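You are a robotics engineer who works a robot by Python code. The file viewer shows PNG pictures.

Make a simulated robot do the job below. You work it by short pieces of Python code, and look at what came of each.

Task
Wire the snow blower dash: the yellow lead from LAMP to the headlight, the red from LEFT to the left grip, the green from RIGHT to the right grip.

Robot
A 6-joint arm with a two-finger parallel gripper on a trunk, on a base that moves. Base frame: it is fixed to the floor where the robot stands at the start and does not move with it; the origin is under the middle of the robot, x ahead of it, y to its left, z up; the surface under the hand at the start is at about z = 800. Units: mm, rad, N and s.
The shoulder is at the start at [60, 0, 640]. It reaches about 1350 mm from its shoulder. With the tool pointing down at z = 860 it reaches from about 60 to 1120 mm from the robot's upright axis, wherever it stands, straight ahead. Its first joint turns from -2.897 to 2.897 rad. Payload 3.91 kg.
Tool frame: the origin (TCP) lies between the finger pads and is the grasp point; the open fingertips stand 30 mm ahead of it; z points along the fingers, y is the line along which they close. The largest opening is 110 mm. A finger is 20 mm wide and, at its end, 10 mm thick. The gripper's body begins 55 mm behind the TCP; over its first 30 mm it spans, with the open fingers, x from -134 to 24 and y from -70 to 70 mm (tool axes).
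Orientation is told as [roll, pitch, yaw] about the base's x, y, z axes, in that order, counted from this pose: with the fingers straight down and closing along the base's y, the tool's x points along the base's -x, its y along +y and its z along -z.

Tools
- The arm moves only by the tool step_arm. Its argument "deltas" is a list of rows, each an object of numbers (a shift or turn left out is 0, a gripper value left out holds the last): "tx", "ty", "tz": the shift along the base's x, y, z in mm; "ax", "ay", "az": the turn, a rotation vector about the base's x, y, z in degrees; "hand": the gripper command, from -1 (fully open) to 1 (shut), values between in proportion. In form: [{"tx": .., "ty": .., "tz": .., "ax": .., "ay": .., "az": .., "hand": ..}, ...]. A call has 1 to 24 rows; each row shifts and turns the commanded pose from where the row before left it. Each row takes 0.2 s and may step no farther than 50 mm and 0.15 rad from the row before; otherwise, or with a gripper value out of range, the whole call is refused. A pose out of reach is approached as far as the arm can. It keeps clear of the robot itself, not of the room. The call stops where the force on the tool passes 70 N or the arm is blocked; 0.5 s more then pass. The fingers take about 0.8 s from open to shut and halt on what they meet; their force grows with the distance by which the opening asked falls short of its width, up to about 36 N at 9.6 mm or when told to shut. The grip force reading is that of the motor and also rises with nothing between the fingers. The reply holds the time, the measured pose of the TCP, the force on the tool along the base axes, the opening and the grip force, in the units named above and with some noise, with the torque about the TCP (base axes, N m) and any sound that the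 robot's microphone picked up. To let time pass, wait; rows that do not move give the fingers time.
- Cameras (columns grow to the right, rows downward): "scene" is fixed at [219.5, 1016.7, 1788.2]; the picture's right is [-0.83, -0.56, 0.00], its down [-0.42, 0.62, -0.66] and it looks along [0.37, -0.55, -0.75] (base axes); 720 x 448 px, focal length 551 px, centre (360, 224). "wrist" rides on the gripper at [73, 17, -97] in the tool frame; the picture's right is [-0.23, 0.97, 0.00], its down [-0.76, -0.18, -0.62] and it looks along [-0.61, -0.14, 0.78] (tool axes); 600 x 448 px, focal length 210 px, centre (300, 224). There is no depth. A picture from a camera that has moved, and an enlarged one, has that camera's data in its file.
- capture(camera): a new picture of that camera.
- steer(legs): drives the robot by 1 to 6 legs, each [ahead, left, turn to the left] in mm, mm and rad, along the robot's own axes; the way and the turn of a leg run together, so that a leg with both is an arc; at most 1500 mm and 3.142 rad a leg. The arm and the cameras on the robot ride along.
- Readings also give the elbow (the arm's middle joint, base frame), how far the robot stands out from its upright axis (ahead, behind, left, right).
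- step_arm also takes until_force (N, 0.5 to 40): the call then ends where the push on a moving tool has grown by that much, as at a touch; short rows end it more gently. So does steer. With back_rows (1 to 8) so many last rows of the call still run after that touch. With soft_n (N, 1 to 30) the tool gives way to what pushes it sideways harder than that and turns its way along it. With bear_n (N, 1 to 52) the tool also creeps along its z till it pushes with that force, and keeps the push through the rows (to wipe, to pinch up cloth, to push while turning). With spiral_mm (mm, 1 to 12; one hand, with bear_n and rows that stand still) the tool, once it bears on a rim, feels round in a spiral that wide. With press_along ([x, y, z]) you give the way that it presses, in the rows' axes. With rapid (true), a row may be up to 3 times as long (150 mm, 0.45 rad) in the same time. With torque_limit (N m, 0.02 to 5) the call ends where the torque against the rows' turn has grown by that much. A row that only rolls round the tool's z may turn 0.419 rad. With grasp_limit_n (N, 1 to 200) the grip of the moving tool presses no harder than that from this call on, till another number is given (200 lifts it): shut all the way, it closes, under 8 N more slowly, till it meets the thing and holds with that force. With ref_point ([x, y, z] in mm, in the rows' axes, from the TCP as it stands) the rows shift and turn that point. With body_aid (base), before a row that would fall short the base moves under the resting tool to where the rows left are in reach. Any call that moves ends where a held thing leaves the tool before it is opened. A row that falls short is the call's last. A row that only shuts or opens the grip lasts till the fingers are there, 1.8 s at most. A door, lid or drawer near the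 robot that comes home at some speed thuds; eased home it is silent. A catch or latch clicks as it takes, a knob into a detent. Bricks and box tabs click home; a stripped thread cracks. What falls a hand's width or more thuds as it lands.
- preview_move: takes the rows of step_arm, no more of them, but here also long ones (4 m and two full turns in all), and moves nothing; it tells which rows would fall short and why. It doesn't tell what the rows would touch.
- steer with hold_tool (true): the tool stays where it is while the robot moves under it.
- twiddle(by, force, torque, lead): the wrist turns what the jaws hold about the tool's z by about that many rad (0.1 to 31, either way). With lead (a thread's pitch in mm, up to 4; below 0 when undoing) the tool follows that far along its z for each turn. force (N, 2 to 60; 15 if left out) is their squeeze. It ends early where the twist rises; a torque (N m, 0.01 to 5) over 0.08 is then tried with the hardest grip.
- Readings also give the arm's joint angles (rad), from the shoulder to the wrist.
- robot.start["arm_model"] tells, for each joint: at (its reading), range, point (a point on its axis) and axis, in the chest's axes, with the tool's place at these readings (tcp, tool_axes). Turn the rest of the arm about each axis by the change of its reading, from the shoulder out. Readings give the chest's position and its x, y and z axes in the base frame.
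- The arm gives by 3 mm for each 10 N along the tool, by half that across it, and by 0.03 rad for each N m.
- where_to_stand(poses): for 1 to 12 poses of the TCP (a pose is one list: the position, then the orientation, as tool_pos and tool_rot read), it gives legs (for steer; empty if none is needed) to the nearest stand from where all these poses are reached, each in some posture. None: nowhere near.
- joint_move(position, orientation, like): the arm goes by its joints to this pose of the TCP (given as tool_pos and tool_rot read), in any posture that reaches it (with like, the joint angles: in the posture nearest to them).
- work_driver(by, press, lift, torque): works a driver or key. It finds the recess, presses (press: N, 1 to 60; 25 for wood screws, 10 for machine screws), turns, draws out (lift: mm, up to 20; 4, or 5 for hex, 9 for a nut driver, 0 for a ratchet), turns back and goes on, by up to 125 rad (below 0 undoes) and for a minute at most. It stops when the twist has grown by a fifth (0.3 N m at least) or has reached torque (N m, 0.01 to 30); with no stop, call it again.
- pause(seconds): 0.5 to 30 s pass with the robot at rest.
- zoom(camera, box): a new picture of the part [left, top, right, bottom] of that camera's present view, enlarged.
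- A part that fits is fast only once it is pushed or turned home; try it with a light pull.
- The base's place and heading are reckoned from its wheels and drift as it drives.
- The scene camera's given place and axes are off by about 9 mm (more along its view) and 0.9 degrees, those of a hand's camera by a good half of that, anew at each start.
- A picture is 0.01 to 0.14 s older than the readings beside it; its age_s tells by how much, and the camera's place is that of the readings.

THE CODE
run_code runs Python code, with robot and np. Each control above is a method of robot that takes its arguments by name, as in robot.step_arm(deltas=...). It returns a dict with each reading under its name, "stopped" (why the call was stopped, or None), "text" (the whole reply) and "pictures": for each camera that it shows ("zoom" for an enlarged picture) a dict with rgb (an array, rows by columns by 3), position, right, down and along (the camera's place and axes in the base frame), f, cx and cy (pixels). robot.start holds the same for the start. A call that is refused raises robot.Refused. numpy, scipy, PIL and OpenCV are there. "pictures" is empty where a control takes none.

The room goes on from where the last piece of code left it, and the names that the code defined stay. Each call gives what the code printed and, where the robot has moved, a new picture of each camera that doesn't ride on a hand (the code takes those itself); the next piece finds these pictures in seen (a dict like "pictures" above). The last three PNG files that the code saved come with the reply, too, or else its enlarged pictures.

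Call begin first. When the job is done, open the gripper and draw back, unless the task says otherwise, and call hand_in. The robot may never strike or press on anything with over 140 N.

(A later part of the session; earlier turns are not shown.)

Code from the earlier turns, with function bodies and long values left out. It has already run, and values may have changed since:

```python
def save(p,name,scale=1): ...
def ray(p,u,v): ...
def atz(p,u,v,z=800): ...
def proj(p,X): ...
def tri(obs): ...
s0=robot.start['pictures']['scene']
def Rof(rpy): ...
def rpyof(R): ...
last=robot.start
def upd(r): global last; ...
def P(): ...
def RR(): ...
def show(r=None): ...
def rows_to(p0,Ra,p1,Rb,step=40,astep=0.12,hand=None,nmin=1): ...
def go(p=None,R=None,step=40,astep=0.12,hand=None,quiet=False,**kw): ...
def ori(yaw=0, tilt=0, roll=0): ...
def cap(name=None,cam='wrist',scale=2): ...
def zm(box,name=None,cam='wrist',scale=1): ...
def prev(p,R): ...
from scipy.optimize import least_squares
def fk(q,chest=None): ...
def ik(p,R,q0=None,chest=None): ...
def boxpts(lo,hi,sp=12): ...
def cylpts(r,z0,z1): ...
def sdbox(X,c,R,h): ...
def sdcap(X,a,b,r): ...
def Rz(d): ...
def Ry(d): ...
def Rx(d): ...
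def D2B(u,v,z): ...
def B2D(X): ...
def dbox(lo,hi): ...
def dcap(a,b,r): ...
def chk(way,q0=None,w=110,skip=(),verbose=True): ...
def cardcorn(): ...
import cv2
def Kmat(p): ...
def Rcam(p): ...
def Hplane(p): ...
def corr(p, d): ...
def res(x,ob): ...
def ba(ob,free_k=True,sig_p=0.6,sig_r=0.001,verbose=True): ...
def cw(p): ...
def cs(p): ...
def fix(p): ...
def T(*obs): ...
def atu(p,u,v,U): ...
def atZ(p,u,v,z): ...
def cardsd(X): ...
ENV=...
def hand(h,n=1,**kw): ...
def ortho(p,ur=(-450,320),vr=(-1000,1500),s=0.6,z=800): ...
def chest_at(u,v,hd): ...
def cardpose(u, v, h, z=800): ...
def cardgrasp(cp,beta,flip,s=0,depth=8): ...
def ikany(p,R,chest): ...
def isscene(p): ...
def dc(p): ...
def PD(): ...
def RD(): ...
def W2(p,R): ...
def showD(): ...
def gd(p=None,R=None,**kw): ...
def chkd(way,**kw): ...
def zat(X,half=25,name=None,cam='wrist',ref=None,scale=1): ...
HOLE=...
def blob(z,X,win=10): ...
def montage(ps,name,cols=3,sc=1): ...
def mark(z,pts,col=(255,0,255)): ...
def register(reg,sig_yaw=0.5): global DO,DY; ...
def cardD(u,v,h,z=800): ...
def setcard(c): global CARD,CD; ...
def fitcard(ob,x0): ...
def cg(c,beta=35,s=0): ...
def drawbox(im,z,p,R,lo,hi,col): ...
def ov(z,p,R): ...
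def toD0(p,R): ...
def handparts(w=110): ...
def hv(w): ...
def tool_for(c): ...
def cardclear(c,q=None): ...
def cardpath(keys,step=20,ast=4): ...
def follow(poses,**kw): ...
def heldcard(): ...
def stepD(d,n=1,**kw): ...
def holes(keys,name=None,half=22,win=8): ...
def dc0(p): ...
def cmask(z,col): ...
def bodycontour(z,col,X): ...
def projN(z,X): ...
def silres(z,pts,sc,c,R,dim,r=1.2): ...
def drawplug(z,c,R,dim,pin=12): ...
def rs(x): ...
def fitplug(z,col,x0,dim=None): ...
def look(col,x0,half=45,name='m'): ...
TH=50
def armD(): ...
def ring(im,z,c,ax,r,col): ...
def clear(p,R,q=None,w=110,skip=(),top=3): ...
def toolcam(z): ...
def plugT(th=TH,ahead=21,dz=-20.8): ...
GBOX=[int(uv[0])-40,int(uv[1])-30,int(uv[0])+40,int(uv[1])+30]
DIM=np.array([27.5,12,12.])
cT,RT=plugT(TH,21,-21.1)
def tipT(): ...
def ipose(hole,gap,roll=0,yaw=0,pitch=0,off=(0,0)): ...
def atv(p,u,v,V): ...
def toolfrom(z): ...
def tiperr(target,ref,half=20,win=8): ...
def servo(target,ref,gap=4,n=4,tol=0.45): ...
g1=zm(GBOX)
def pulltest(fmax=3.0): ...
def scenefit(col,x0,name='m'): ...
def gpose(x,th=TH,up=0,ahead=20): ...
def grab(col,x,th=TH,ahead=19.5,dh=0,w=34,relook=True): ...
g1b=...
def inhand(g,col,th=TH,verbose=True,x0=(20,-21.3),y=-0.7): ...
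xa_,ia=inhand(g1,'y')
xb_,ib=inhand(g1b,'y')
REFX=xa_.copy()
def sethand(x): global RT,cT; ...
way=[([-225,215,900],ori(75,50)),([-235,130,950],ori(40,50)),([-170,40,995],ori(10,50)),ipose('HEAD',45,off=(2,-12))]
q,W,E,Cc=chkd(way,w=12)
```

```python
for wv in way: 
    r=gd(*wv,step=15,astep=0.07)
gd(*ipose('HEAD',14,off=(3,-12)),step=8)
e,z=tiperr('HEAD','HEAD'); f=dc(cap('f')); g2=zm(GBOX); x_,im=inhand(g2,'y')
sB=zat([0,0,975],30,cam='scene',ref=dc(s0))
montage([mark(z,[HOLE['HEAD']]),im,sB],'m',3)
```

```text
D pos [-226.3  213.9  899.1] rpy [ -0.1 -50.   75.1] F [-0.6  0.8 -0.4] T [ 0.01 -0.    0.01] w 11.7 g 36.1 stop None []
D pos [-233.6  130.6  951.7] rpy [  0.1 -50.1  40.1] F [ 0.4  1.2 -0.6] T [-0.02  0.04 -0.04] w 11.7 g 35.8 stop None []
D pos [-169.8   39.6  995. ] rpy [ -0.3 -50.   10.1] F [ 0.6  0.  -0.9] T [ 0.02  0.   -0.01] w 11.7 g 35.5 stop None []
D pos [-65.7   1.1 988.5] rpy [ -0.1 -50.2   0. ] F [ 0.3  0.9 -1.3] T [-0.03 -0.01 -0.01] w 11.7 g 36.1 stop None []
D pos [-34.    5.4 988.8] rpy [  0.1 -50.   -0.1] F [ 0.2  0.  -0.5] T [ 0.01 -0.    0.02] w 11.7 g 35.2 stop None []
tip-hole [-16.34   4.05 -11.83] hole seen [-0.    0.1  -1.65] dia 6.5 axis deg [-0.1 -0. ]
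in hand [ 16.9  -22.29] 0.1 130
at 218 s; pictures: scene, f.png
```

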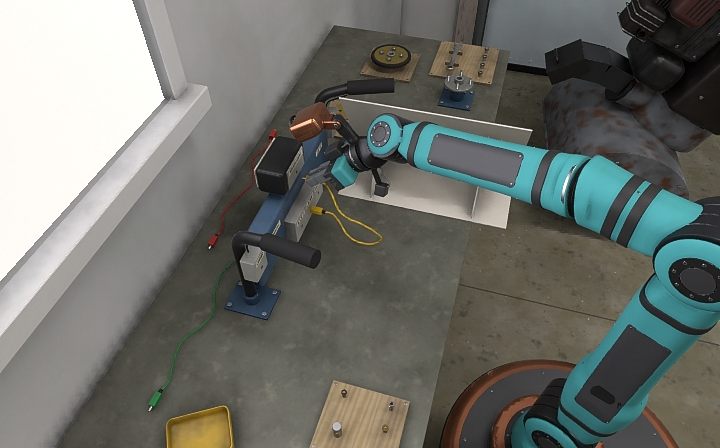

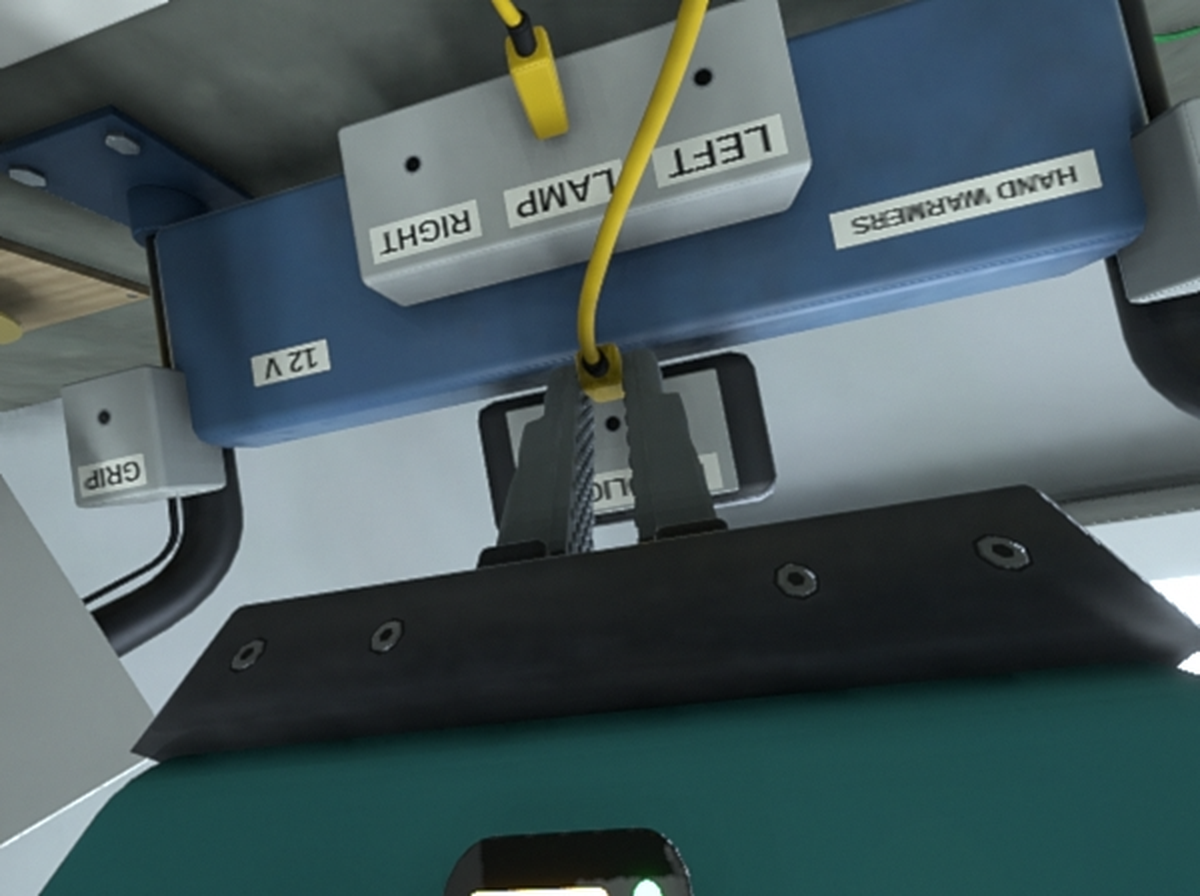

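```python
def seen_hole(k,f=None,half=20,win=8):
    z=zat(HOLE[k],half,ref=f); b=blob(z,HOLE[k],win)
    if b is None: return None,z
    o,d=ray(z,b[0],b[1]); return o+d*(HOLE[k][0]-o[0])/d[0],z
def marks(target,refs):
    H,z=seen_hole(target); return {k:H-seen_hole(k)[0] for k in refs}
def err2(mk):
    upd(robot.pause(seconds=0.5)); es=[]
    for k,o in mk.items():
        H,z=seen_hole(k)
        if H is None: continue
        p,R=toolfrom(z); es.append(p+R@tipT()-(H+o))
    print('tip-hole',np.array(es).round(2).tolist(),'axis',np.degrees((R@RT[:,0])[1:]).round(1)); return np.mean(es,0)
def servo2(mk,gap=10,n=5,tol=0.5):
    for i in range(n):
        e=err2(mk)
        if np.linalg.norm(e[1:])<tol and abs(e[0]+gap)<2.5: break
        stepD([(-gap-e[0])*0.8,-e[1]*0.85,-e[2]*0.85],2)
    return e
mk=marks('HEAD',['LEFT','RIGHT']); print(mk)
stepD([4,-4,11.8],3)
e=servo2(mk,10)
sB=zat([10,0,979],25,cam='scene',ref=dc(s0)); save(sB,'sB.png')
```

```text
{'LEFT': array([ 22.  , -55.62, 111.5 ]), 'RIGHT': array([ 22.  ,  56.11, 112.04])}
D pos [-30.9   1.5 999.3] rpy [  0.2 -50.   -0.2] F [0.3 0.2 0.1] T [ 0.01  0.01 -0.01] w 11.7 g 35.6 stop None []
tip-hole [[-11.38, 0.35, -2.8], [-11.38, -0.04, -2.5]] axis [-0.1  0.1]
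D pos [ -29.6    1.6 1001.3] rpy [  0.1 -50.   -0.1] F [ 0.1 -0.   0.7] T [-0.03 -0.    0.04] w 11.7 g 35.7 stop None []
tip-hole [[-10.22, -0.87, 0.02], [-10.22, 0.1, 0.76]] axis [0.  0.1]
D pos [ -29.3    1.6 1001.4] rpy [  0.2 -50.   -0.2] F [-0.6  0.8 -0.6] T [-0.03  0.04  0.01] w 11.7 g 35.8 stop None []
tip-hole [[-10.22, -0.89, -0.03], [-10.22, 0.07, 0.72]] axis [0.  0.1]
D pos [ -27.5    3.1 1002.7] rpy [  0.1 -50.   -0.2] F [-0.4  0.4 -0.8] T [-0.05 -0.03  0.01] w 11.7 g 35.0 stop None []
tip-hole [[-9.34, -0.53, -0.87], [-9.34, 0.49, 0.16]] axis [-0.1  0.1]
at 223 s; pictures: scene, sB.png
```

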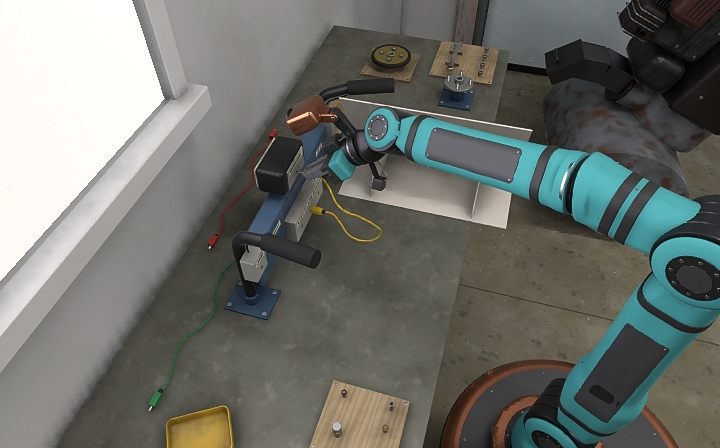

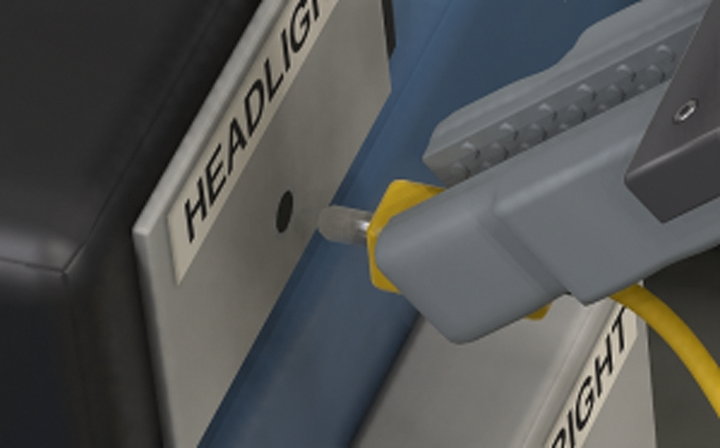

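```python
r=stepD([16,0,0],16,until_force=5); upd(robot.pause(seconds=0.5)); showD()
e=err2(mk)
sB=zat([10,0,979],25,cam='scene',ref=dc(s0)); g2=zm(GBOX); x_,im=inhand(g2,'y'); montage([sB,im],'m',2)
```

```text
D pos [ -19.9    0.7 1002.1] rpy [ -0.1 -50.3  -0.2] F [ 1.4 -1.9  1.5] T [-0.05 -0.04 -0.06] w 11.7 g 35.5 stop stopped in row 12: the force on the tool changed by as much as was asked; the commanded pose now lies on the row's line, as far along as the tool got []
D pos [ -20.1    0.8 1002.3] rpy [  0.  -49.8  -0.3] F [-0.6 -3.8 -2.3] T [-0.06  0.08 -0.15] w 11.7 g 35.5 stop None []
tip-hole [[-0.46, -0.07, -0.52]] axis [-0.4 -0. ]
in hand [ 16.71 -22.23] 0.09 130
at 227 s; pictures: scene, m.png
```

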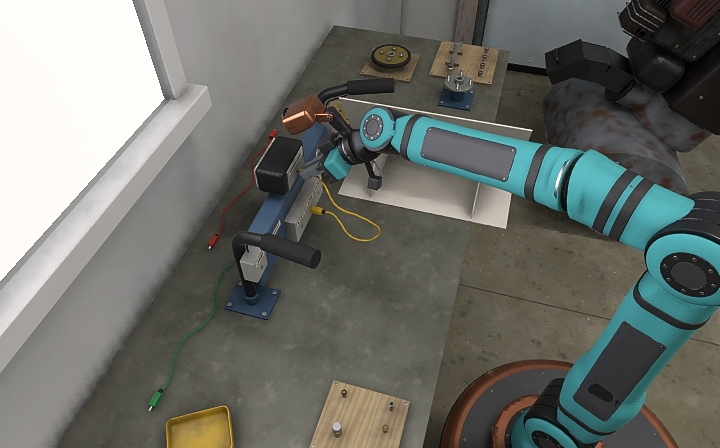

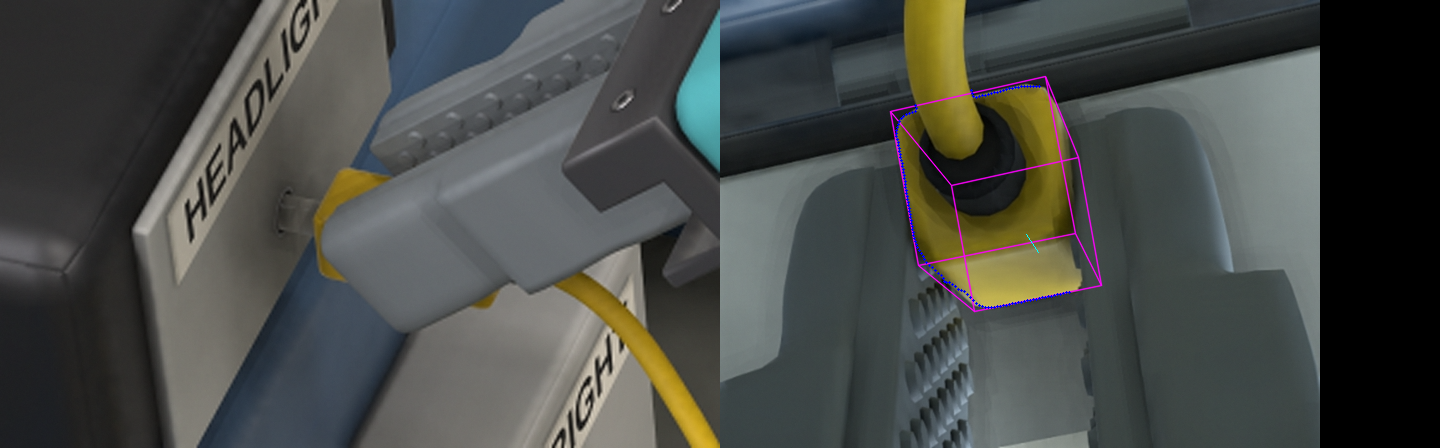

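```python
stepD([0.3,-0.6,-0.3],1)
r=stepD([14,0,0],14,until_force=20); upd(robot.pause(seconds=0.5)); showD()
sB=zat([10,0,979],25,cam='scene',ref=dc(s0)); g2=zm(GBOX); x_,im=inhand(g2,'y'); montage([sB,im],'m',2)
```

```text
D pos [ -20.1    0.7 1002.3] rpy [ -0.2 -49.9  -0.2] F [-1.4 -2.5  0.5] T [-0.04  0.02 -0.08] w 11.7 g 35.4 stop None []
D pos [ -11.4    2.  1001.4] rpy [  0.3 -49.6  -0.5] F [-3.6 -1.8  2.3] T [-0.07  0.03 -0.1 ] w 11.7 g 35.4 stop stopped in row 14: the force on the tool changed by as much as was asked; the commanded pose now lies on the row's line, as far along as the tool got ['heard: snap']
D pos [ -11.5    2.1 1001.3] rpy [  0.3 -49.6  -0.5] F [-2.6 -1.7  0.6] T [-0.09  0.06 -0.08] w 11.7 g 35.8 stop None []
in hand [ 16.77 -22.32] 0.09 130
at 231 s; pictures: scene, m.png
```

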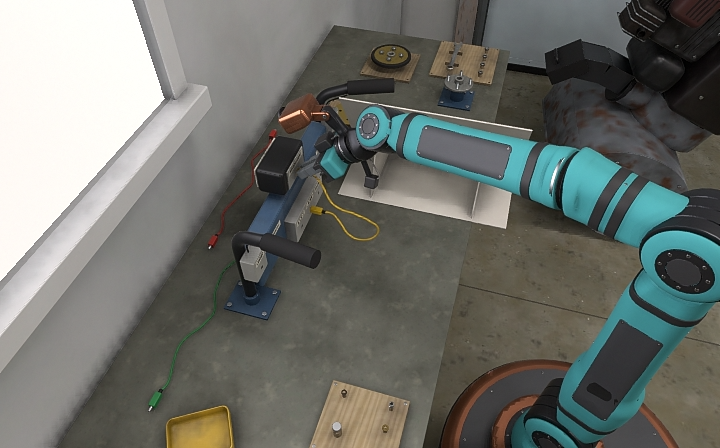

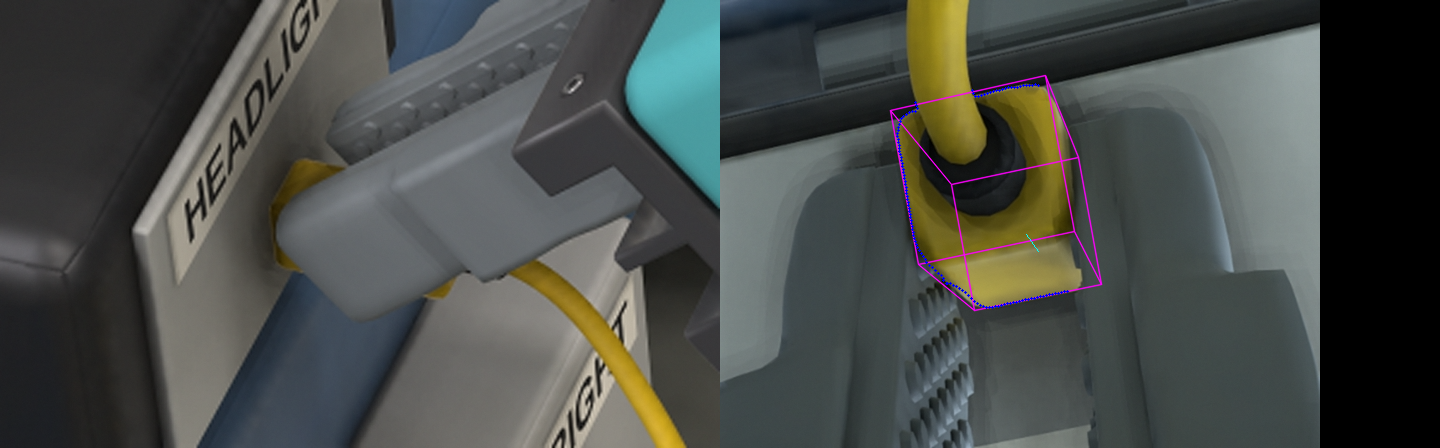

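```python
def release(back=(-25,0,30)):
    n=pulltest(2.0); stepD([0.6*n+1.5,0,0],4,until_force=10)
    upd(robot.step_arm(deltas=[dict(hand=hv(w)) for w in (12,16,22,28,32,32)])); showD()
    gd(PD()+back,step=8)
release()
gd(PD()+[-40,0,50],step=15)
sB=zat([0,0,975],25,cam='scene',ref=dc(s0))
way=[([-20,60,1150],ori(0,20)),([90,90,1130],ori(0,5))]
q,W,E,Cc=chkd(way,w=32)
sA=dc(zm([270,130,420,260],cam='scene')); montage([sB,sA],'m',2)
```

```text
pull 0.0 [-1.8 -1.3  1.6] []
  pull 0.1 [ 0.5 -1.2 -1.2] []
  pull -0.0 [4.4 0.5 0.5] []
D pos [ -11.5    1.8 1001.4] rpy [  0.6 -49.6  -0.5] F [-5.   1.4  1. ] T [-0.02  0.08  0.02] w 11.7 g 36.1 stop None []
D pos [ -11.6    2.  1001. ] rpy [  0.6 -49.7  -0.7] F [ 0.3  0.  -0.7] T [-0.03  0.01  0.01] w 32.3 g 0.0 stop None []
D pos [ -35.5    1.4 1030.9] rpy [  0.6 -49.7  -0.7] F [-0.1 -0.1  0.9] T [ 0.   -0.02  0.  ] w 32.3 g 0.0 stop None []
D pos [ -75.1   -1.9 1079.9] rpy [  0.6 -49.7  -0.7] F [-0.1 -0.2  0.5] T [ 0.02 -0.01  0.02] w 32.3 g 0.1 stop None []
   [ 755.  415. 1150.] q [-0.   -0.01  0.    1.46  0.1   1.35 -0.31] margin 0.65 err 0 clear [(78, 'fing', 'lamp'), (122, 'body', 'card'), (132, 'fing', 'dash')]
   [ 852.  477. 1130.] q [-0.11  0.26  0.    1.15  0.01  1.65 -0.2 ] margin 0.36 err 0 clear [(16, 'copper', 'window'), (39, 'copper', 'wall'), (55, 'copper', 'sill')]
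at 240 s; pictures: scene, m.png
```

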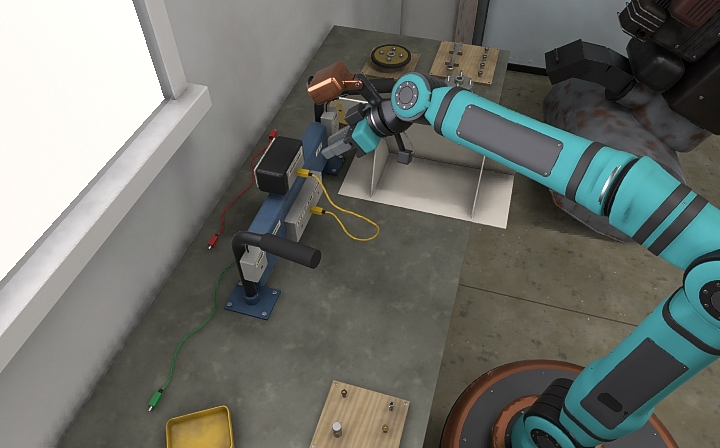

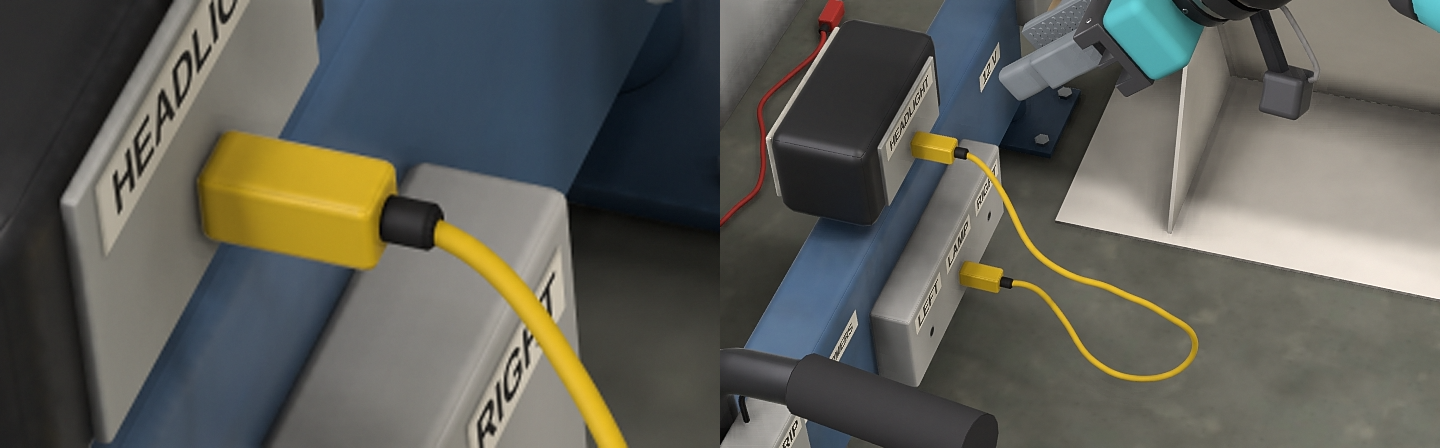

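```python
ENV['yplug']=dbox([-40,-7,860],[0,7,874]); ENV['yplug2']=dbox([-18,-7,972],[22,7,986])
R1=scenefit('r',[206,108,90])
def leanpose(x,th,psi,flip,up=0,ahead=None,w=30):
    # tool gripping a plug on the bench at heading x[2]; psi: roll about the plug's axis
    R=Rz(x[2])@Rx(psi)@(ori(0,th) if not flip else ori(180,-th))
    tips=np.array([[a,b,30] for a in(-10,10) for b in(-w/2-8,w/2+8)])@R.T
    g=np.array([x[0],x[1],806.]); zt=R[:,2]
    p=g-zt*26; p=p-zt*((p[2]+tips[:,2].min())-801)/zt[2]
    return p+[0,0,up],R
res_=[]
ch=(np.array(last['chest position']),np.array(last['chest axes']).T)
for flip in (0,1):
    for th in (-20,-10,0,10):
        for psi in (-10,-15,-20,-25,10,15,20,25):
            p,R=leanpose(R1,th,psi,flip)
            if R[0,2]<0: continue
            o=ikany(*W2(p,R),ch)
            if o is None: continue
            c=clear(*W2(p,R),o[0],30,skip=(('fing','bench'),)); res_.append((c[0][0],flip,th,psi,o[1],o[0],c))
res_.sort(key=lambda a:-a[0])
for a in res_[:14]: print(a)
```

```text
scene plug [205.85 108.2   91.31] 0.27
(18, 0, -10, -20, 0.97, array([-0.19,  0.35,  0.  ,  1.59, -0.17,  0.84, -1.58]), [(18, 'fore', 'barl'), (24, 'body', 'dash'), (24, 'fore', 'postl')])
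(18, 1, -10, -20, 0.97, array([-0.19,  0.35,  0.  ,  1.59, -0.17,  0.84,  1.56]), [(18, 'fore', 'barl'), (20, 'copper', 'lamp'), (24, 'body', 'dash')])
(16, 0, -10, -15, 1.03, array([-0.2 ,  0.38,  0.  ,  1.54, -0.17,  0.95, -1.6 ]), [(16, 'body', 'wall'), (20, 'fore', 'barl'), (27, 'fore', 'postl')])
(16, 1, -10, -15, 1.03, array([-0.2 ,  0.38,  0.  ,  1.54, -0.17,  0.95,  1.54]), [(16, 'body', 'wall'), (20, 'fore', 'barl'), (27, 'fore', 'postl')])
(14, 0, 0, -15, 1.03, array([-0.15,  0.39,  0.  ,  1.52,  0.05,  0.98, -1.78]), [(14, 'fore', 'lamp'), (16, 'body', 'wall'), (16, 'wrist', 'lamp')])
(14, 1, 0, -15, 1.03, array([-0.15,  0.39,  0.  ,  1.52,  0.05,  0.98,  1.36]), [(14, 'fore', 'lamp'), (16, 'body', 'wall'), (16, 'wrist', 'lamp')])
(11, 0, -10, -25, 0.92, array([-0.19,  0.32,  0.  ,  1.65, -0.18,  0.73, -1.56]), [(11, 'flange', 'dash'), (13, 'body', 'dash'), (16, 'fore', 'barl')])
(8, 0, -10, -10, 0.95, array([-0.2 ,  0.41,  0.  ,  1.49, -0.18,  1.06, -1.61]), [(8, 'body', 'wall'), (18, 'wrist', 'sill'), (21, 'fore', 'barl')])
(8, 1, -10, -10, 0.95, array([-0.2 ,  0.41,  0.  ,  1.49, -0.18,  1.06,  1.53]), [(8, 'body', 'wall'), (18, 'wrist', 'sill'), (21, 'fore', 'barl')])
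(7, 0, 0, -10, 0.92, array([-0.15,  0.42,  0.  ,  1.47,  0.03,  1.08, -1.76]), [(7, 'body', 'wall'), (17, 'wrist', 'sill'), (21, 'fore', 'lamp')])
(7, 1, 0, -10, 0.92, array([-0.15,  0.42,  0.  ,  1.47,  0.03,  1.08,  1.38]), [(7, 'body', 'wall'), (17, 'wrist', 'sill'), (21, 'fore', 'lamp')])
(6, 1, -10, -25, 0.92, array([-0.19,  0.32,  0.  ,  1.65, -0.18,  0.73,  1.58]), [(6, 'copper', 'lamp'), (11, 'flange', 'dash'), (13, 'body', 'dash')])
(0, 0, 0, -20, 0.99, array([-0.14,  0.36,  0.  ,  1.58,  0.08,  0.87, -1.8 ]), [(0, 'wrist', 'lamp'), (8, 'fore', 'lamp'), (25, 'body', 'dash')])
(0, 1, 0, -20, 0.99, array([-0.14,  0.36,  0.  ,  1.58,  0.08,  0.87,  1.34]), [(0, 'wrist', 'lamp'), (8, 'fore', 'lamp'), (25, 'body', 'dash')])
at 240 s; pictures: m.png
```

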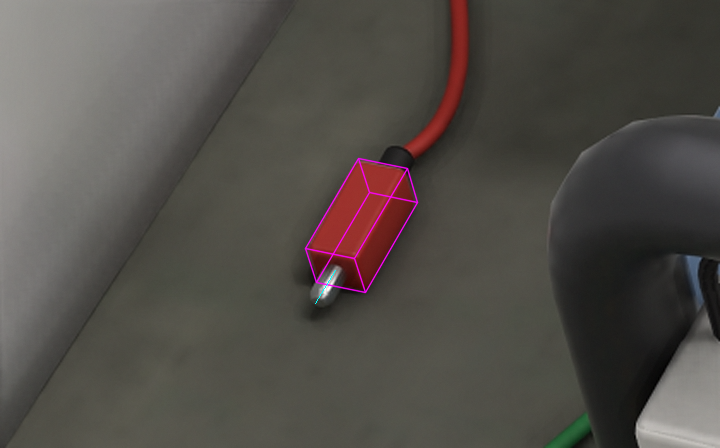

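```python
pR,RRr=leanpose(R1,-7,-17,0,w=22); print(pR)
way=[([-40,90,1130],ori(45,15)),([90,120,1100],RRr),([145,115,1000],RRr),([172,112,905],RRr)]
q,W,E,Cc=chkd(way,w=24); chkd([(pR+[-6,0,20],RRr),(pR,RRr)],q0=q,w=24,skip=(('fing','bench'),))
if Cc>14:
    gd(*way[0],hand=hv(24),step=30); gd(*way[1],step=25); gd(*way[2],step=15,until_force=5)
    upd(robot.pause(seconds=0.5)); f=dc(cap('f')); sA=dc(zm([170,60,400,280],'sA',cam='scene',scale=1.5))
```

```text
[196.53 111.87 836.2 ]
   [ 727.  438. 1130.] q [ 0.    0.01  0.    1.47  0.23  1.54 -1.09] margin 0.47 err 0 clear [(76, 'fing', 'lamp'), (86, 'fing', 'yplug2'), (133, 'fing', 'dash')]
   [ 843.  505. 1100.] q [-0.17  0.15  0.    1.37 -0.08  1.31 -1.7 ] margin 0.48 err 0 clear [(61, 'fing', 'lamp'), (76, 'body', 'sill'), (78, 'copper', 'barl')]
   [ 897.  517. 1000.] q [-0.18  0.24  0.    1.44 -0.09  1.16 -1.68] margin 0.73 err 0 clear [(23, 'body', 'sill'), (26, 'copper', 'postl'), (29, 'copper', 'barl')]
   [923. 522. 905.] q [-0.18  0.3   0.    1.52 -0.09  1.01 -1.67] margin 0.89 err 0 clear [(11, 'cam', 'lamp'), (16, 'body', 'dash'), (25, 'copper', 'postl')]
   [941. 527. 856.] q [-0.18  0.35  0.    1.55 -0.1   0.94 -1.66] margin 1.02 err 0 clear [(17, 'body', 'dash'), (23, 'cam', 'lamp'), (33, 'copper', 'dash')]
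   [947. 529. 836.] q [-0.18  0.37  0.    1.56 -0.1   0.91 -1.65] margin 1.01 err 0.1 clear [(20, 'body', 'wall'), (29, 'fore', 'barl'), (30, 'wrist', 'lamp')]
at 240 s; pictures: none, as the robot has not moved
```

```python
way=[([-40,90,1130],ori(45,15)),([90,120,1100],RRr),([145,120,1000],RRr),([172,120,950],RRr),([185,116,890],RRr)]
q,W,E,Cc=chkd(way,w=24)
if Cc>14:
    gd(*way[0],hand=hv(24),step=30); gd(*way[1],step=25); gd(*way[2],step=15,until_force=5)
    upd(robot.pause(seconds=0.5)); f=dc(cap('f')); sA=dc(zm([170,60,400,280],'sA',cam='scene',scale=1.5))
```

```text
[ 727.  438. 1130.] q [ 0.    0.01  0.    1.47  0.23  1.54 -1.09] margin 0.47 err 0 clear [(76, 'fing', 'lamp'), (86, 'fing', 'yplug2'), (133, 'fing', 'dash')]
   [ 843.  505. 1100.] q [-0.17  0.15  0.    1.37 -0.08  1.31 -1.7 ] margin 0.48 err 0 clear [(61, 'fing', 'lamp'), (76, 'body', 'sill'), (78, 'copper', 'barl')]
   [ 895.  522. 1000.] q [-0.18  0.24  0.    1.44 -0.09  1.16 -1.68] margin 0.73 err 0 clear [(23, 'body', 'sill'), (27, 'copper', 'postl'), (29, 'copper', 'barl')]
   [921. 530. 950.] q [-0.19  0.29  0.    1.46 -0.09  1.09 -1.66] margin 0.87 err 0 clear [(16, 'body', 'sill'), (28, 'cam', 'lamp'), (34, 'copper', 'postl')]
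   [935. 530. 890.] q [-0.18  0.33  0.    1.52 -0.1   0.99 -1.66] margin 0.95 err 0 clear [(22, 'cam', 'lamp'), (27, 'body', 'dash'), (33, 'flange', 'sill')]
D pos [ -39.1   92.5 1132.8] rpy [ -0.1 -15.1  45.3] F [ 0.5 -0.7  0.5] T [ 0.02 -0.03  0.  ] w 24.0 g 0.0 stop None []
D pos [  88.5  121.7 1099.8] rpy [-17.2   6.5  89.6] F [ 0.1  0.7 -0.4] T [0.   0.01 0.03] w 24.0 g 0.1 stop None []
D pos [146.7 118.8 999.2] rpy [-17.1   6.6  88.8] F [-0.1 -0.4  0. ] T [-0.02 -0.03 -0.01] w 24.0 g 0.1 stop None []
at 250 s; pictures: scene, f.png, sA.png
```

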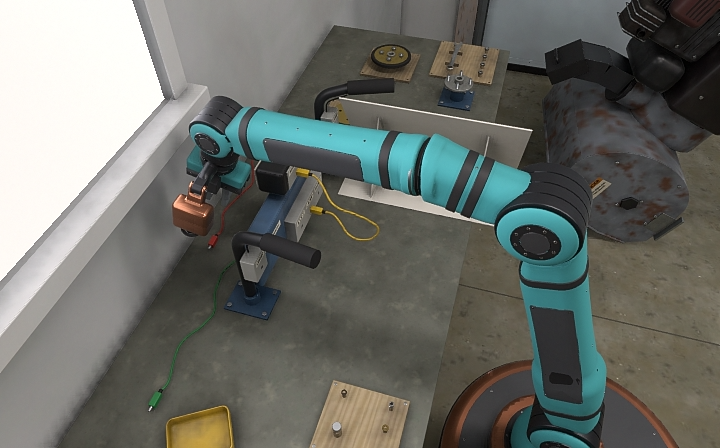

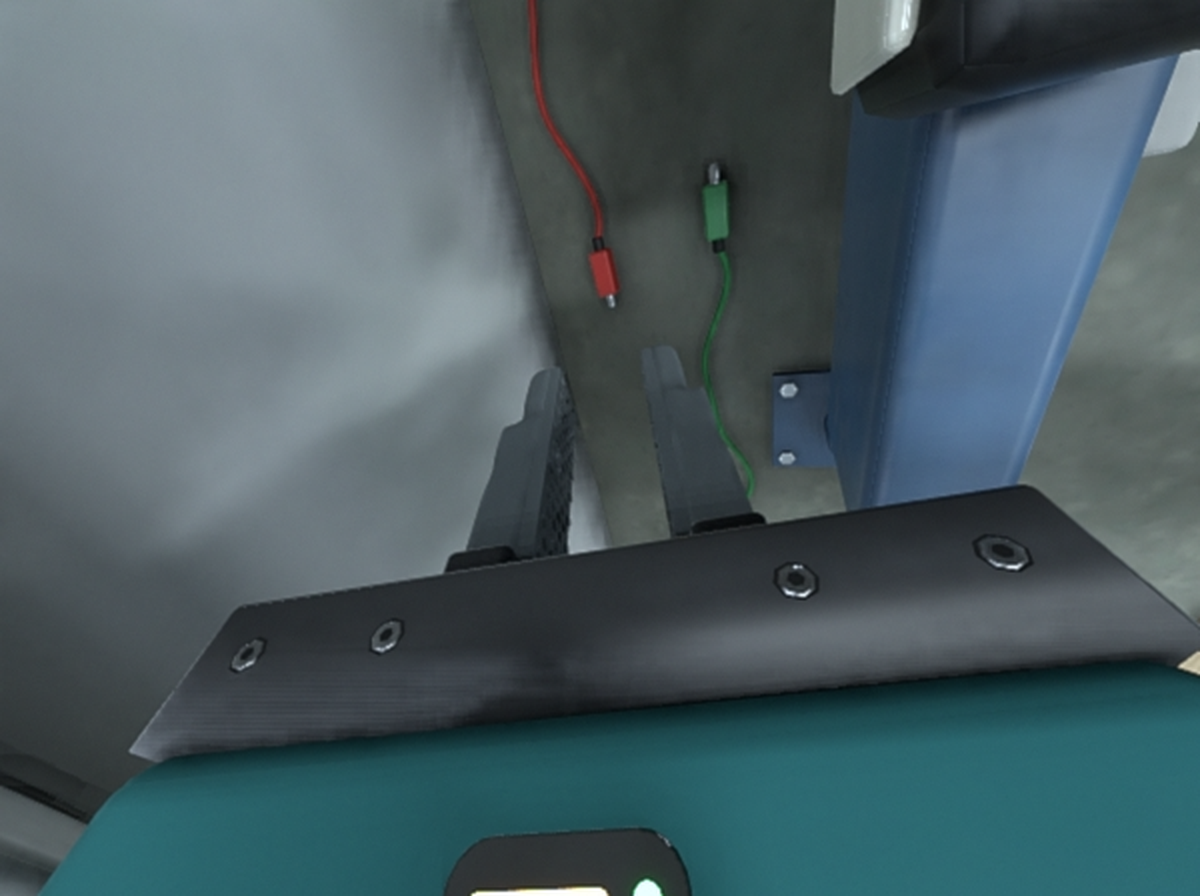

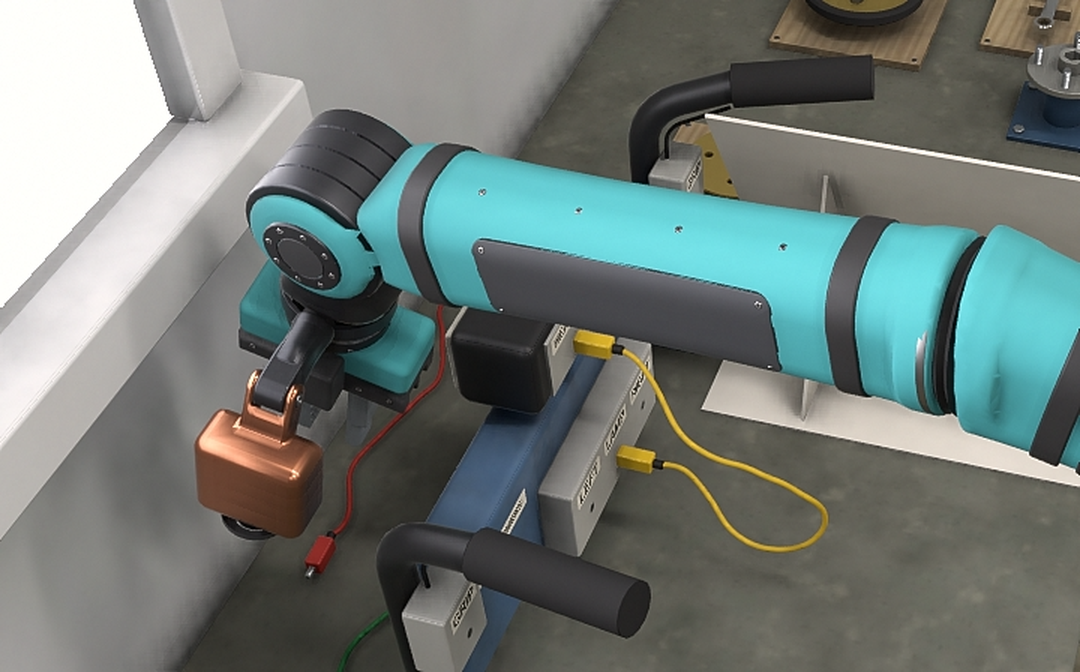

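```python
print('wall',[atz(f,u/2,v/2,800) for u,v in [(472,15),(545,290),(608,530)]])
print('lamp lens',atv(f,834/2,92/2,52),atv(f,836/2,2/2,52),'dash back',atz(f,845/2,200/2,830),atz(f,915/2,200/2,955))
G2=atz(f,716/2,210/2,806); print('green2',G2)
R1b,z=look('r',R1,25,'m')
wall_u=np.mean([atz(f,u/2,v/2,800)[0] for u,v in [(472,15),(545,290),(608,530)]])
if wall_u>252:
    r=gd(*way[3],step=10,until_force=4)
    if not r['stopped']: r=gd(*way[4],step=10,until_force=4)
    R1c,z=look('r',R1,35,'m'); f=dc(cap('f')); sA=dc(zm([170,120,340,280],'sA',cam='scene',scale=1.5))
```

```text
wall [array([255.94, -36.59, 800.  ]), array([257.27, 110.65, 800.  ]), array([260.22, 349.19, 800.  ])]
lamp lens [ 92.11  52.   952.15] [ 102.     52.   1042.79] dash back [ 71.74  88.07 830.  ] [ 73.82  77.37 955.  ]
green2 [133.72  82.49 806.  ]
plug [207.12 105.08  92.29] fit 0.21
D pos [171.5 119.3 951. ] rpy [-17.1   7.2  89.3] F [ 0.3  0.3 -0.1] T [-0.01 -0.01 -0.01] w 24.0 g 0.1 stop None []
D pos [184.3 115.6 889.6] rpy [-17.    6.6  89.3] F [ 0.1 -1.5 -0.3] T [-0.02  0.02  0.02] w 24.0 g 0.0 stop None []
plug [207.06 105.62  92.42] fit 0.18
at 257 s; pictures: scene, m.png, f.png, sA.png
```

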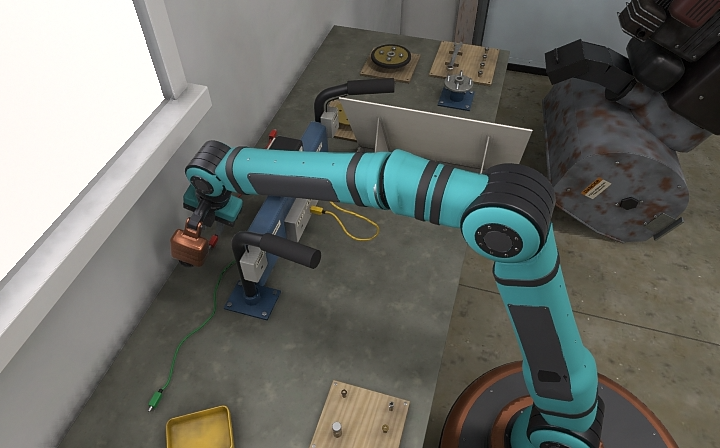

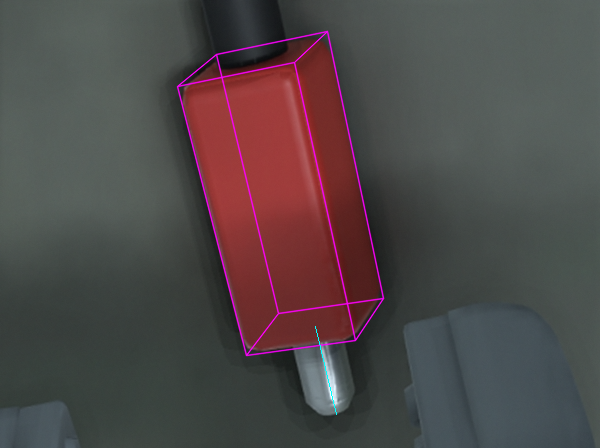

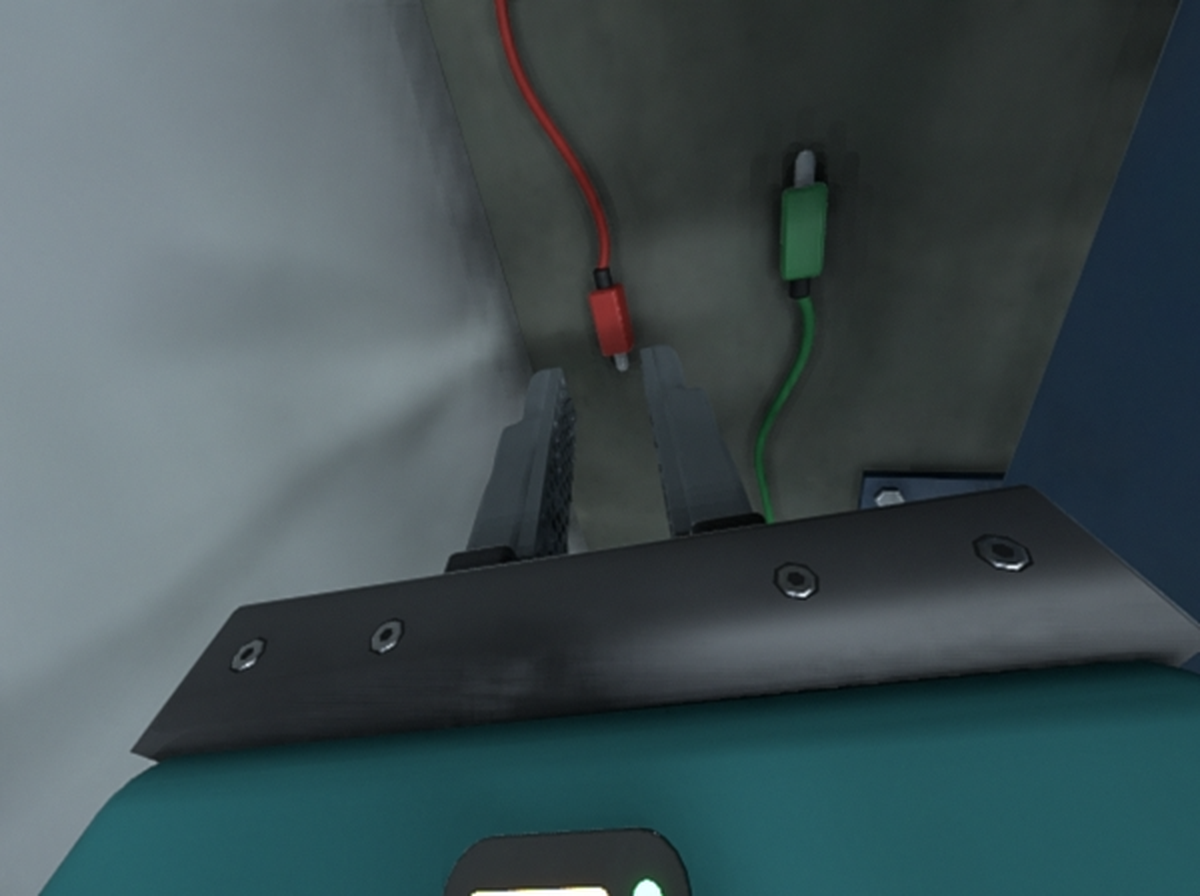

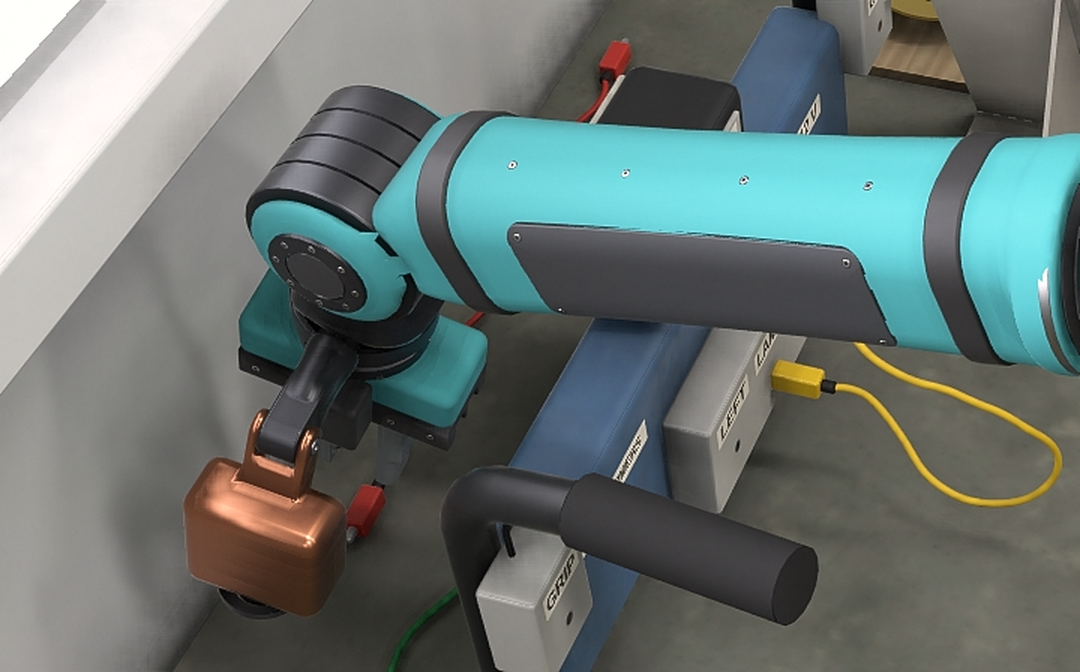

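```python
ENV['wall']=dbox([257,-1500,0],[400,1500,2500]); ENV['lamp']=dbox([22,-60,955],[92,60,1027])
R1=np.array([207.1,105.8,92.4])
pR,RRr=leanpose(R1,-4,-15,0,w=24); print(pR)
q,W,E,Cc=chkd([(pR+[-2,0,14],RRr),(pR-[0,0,3],RRr)],w=24,skip=(('fing','bench'),))
r=gd(pR+[-2,0,14],RRr,step=8,until_force=4)
x,z=look('r',R1,45,'m')
p,R=toolfrom(z); print('plug in tool',(np.array([x[0],x[1],806])-p)@R)
```

```text
[199.04 107.62 835.76]
   [949. 525. 850.] q [-0.16  0.37  0.    1.52 -0.03  0.98 -1.74] margin 1.02 err 0 clear [(16, 'body', 'wall'), (21, 'wrist', 'lamp'), (23, 'wrist', 'sill')]
   [951. 526. 833.] q [-0.16  0.38  0.    1.54 -0.03  0.95 -1.74] margin 1.03 err 0.1 clear [(14, 'body', 'wall'), (20, 'wrist', 'lamp'), (24, 'fore', 'lamp')]
D pos [197.5 109.7 851.5] rpy [-15.2   3.6  91.2] F [ 0.6 -0.7  0.3] T [ 0.    0.01 -0.01] w 24.0 g 0.0 stop None []
plug [206.53 105.31  92.47] fit 0.16
plug in tool [-0.11  1.27 45.9 ]
at 260 s; pictures: scene, m.png
```

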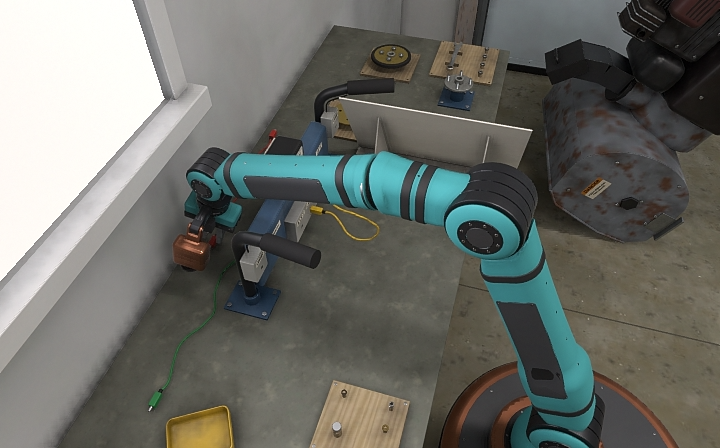

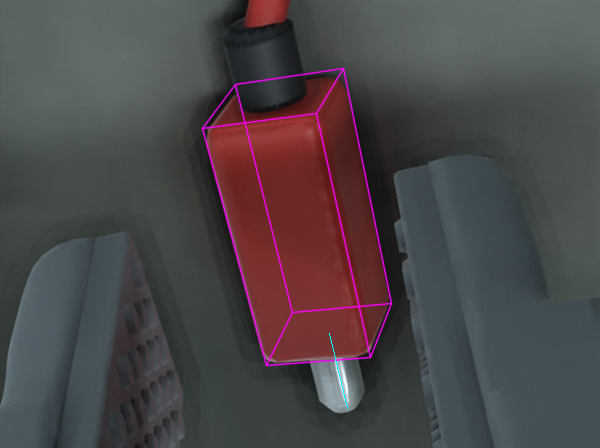

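```python
stepD([2.5,-1,-9],3,until_force=3)
r=stepD([0,0,-13],10,until_force=2.5)
upd(robot.pause(seconds=0.5)); ga=zm([255,150,355,225])
r=upd(robot.step_arm(deltas=[dict(hand=hv(ww)) for ww in (21,18,16,14,12,10)]+[dict(hand=1)]*2)); showD()
upd(robot.pause(seconds=0.5)); gb=zm([255,150,355,225])
stepD([-5,0,18],4); upd(robot.pause(seconds=0.5)); gc=zm([255,150,355,225])
montage([ga,gb,gc],'m',3)
```

```text
D pos [199.5 107.  839.8] rpy [-15.2   3.6  91.3] F [0.2 0.3 0.6] T [ 0.03 -0.03 -0.05] w 24.0 g 0.1 stop None []
D pos [199.9 107.2 836.7] rpy [-15.2   3.6  91.3] F [0.3 0.2 1.4] T [ 0.03 -0.01  0.04] w 24.0 g 0.1 stop stopped in row 6: the force on the tool changed by as much as was asked; the commanded pose now lies on the row's line, as far along as the tool got []
D pos [198.8 106.7 836.2] rpy [-14.8   3.7  91.2] F [-2.   0.1  3.7] T [ 0.03  0.06 -0.01] w 12.3 g 36.2 stop None []
D pos [194.4 106.8 853.1] rpy [-15.    3.7  91.2] F [-0.6 -0.  -1.4] T [ 0.    0.   -0.02] w 11.8 g 36.3 stop None []
at 267 s; pictures: scene, m.png
```

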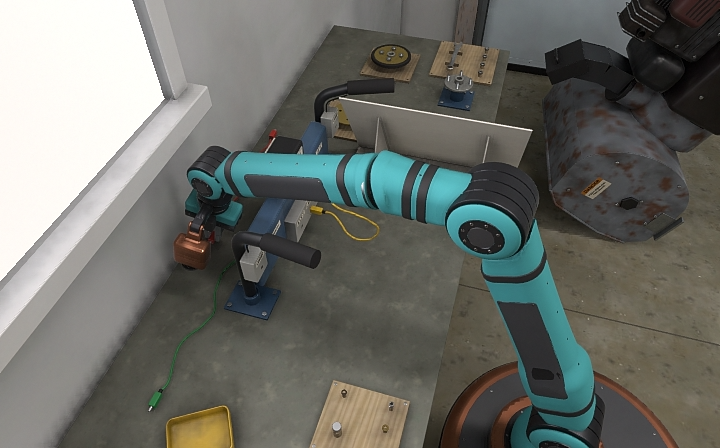

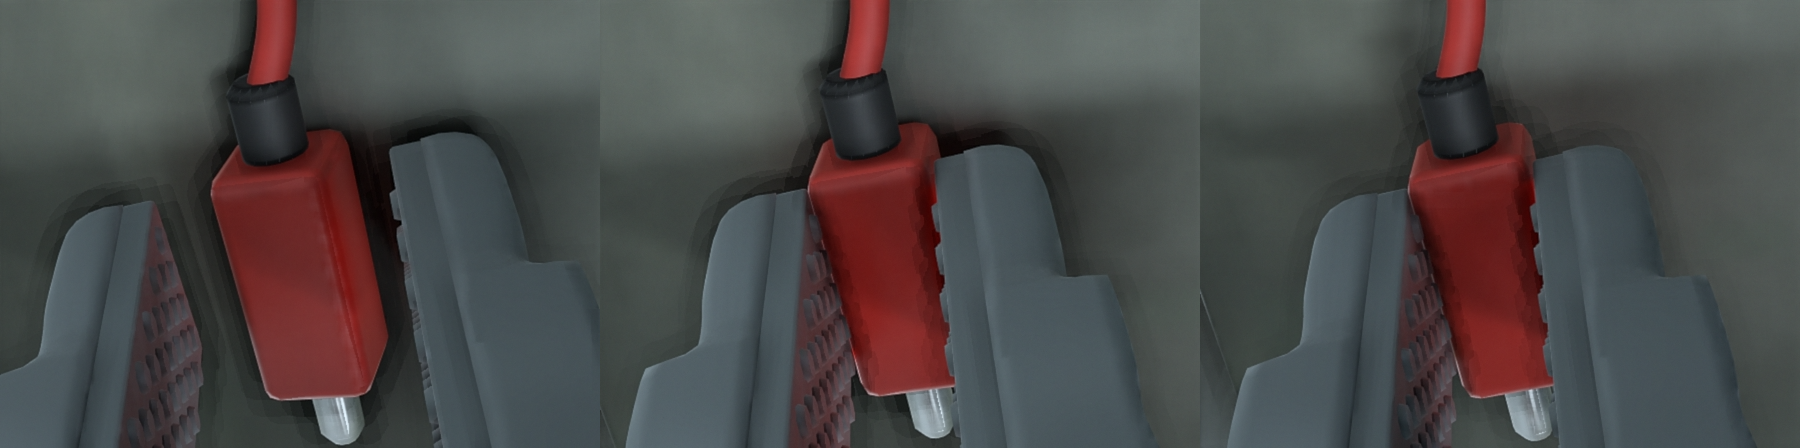

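```python
Rr=RD(); Rh=Rz(90)@Rx(-25)@ori(0,0)
way=[([185,116,890],Rr),([168,120,950],Rr),([135,122,1000],Rr),([120,130,1100],Rr),([130,160,1290],Rh),([130,185,1450],Rz(90)@Rx(-35)@ori(0,0))]
q,W,E,Cc=chkd(way,w=12)
if Cc>10:
    for wv in way[:5]:
        r=gd(*wv,step=12,until_force=4)
        if r['stopped']: break
    upd(robot.pause(seconds=1)); f=dc(cap('f'))
```

```text
[935. 530. 890.] q [-0.17  0.34  0.    1.49 -0.03  1.04 -1.73] margin 0.96 err 0 clear [(18, 'wrist', 'sill'), (23, 'body', 'wall'), (25, 'fore', 'sill')]
   [917. 528. 950.] q [-0.17  0.29  0.    1.45 -0.03  1.13 -1.73] margin 0.87 err 0 clear [(20, 'cam', 'lamp'), (26, 'body', 'dash'), (29, 'wrist', 'sill')]
   [ 885.  520. 1000.] q [-0.17  0.23  0.    1.44 -0.02  1.2  -1.73] margin 0.8 err 0 clear [(18, 'body', 'sill'), (23, 'cam', 'lamp'), (29, 'copper', 'postl')]
   [ 868.  524. 1100.] q [-0.18  0.21  0.    1.28 -0.02  1.38 -1.73] margin 0.63 err 0 clear [(25, 'copper', 'barl'), (27, 'body', 'sill'), (33, 'copper', 'postl')]
   [ 869.  555. 1290.] q [-0.2   0.3   0.    0.82  0.04  1.59 -1.67] margin 0.41 err 0 clear [(55, 'fing', 'sill'), (72, 'body', 'window'), (86, 'fing', 'window')]
   [ 862.  579. 1450.] q [-0.23  0.4   0.    0.39  0.04  1.73 -1.62] margin 0.24 err 32.9 clear [(75, 'fing', 'window'), (83, 'body', 'window'), (92, 'upper', 'bench')]
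D pos [185.4 115.7 890.5] rpy [-14.8   3.7  91.2] F [ 0.  -0.2 -0.2] T [-0.02 -0.03  0.01] w 11.8 g 35.8 stop None []
D pos [166.3 120.8 950.5] rpy [-15.3   3.7  91.3] F [-0.4 -0.5  0.1] T [0.02 0.02 0.01] w 11.8 g 35.7 stop None []
D pos [136.3 122.  999.4] rpy [-14.9   3.8  91.2] F [ 0.6 -0.6 -0.6] T [-0.02 -0.02  0.02] w 11.8 g 35.6 stop None []
D pos [ 119.8  130.1 1099.9] rpy [-14.9   3.8  91.2] F [ 0.9  0.1 -0.8] T [-0.   -0.04  0.02] w 11.7 g 35.8 stop None []
D pos [ 130.6  158.7 1291.9] rpy [-24.9  -0.2  90.1] F [-0.6  0.1 -0.5] T [ 0.01 -0.    0.02] w 11.7 g 35.9 stop None []
at 290 s; pictures: scene, f.png
```

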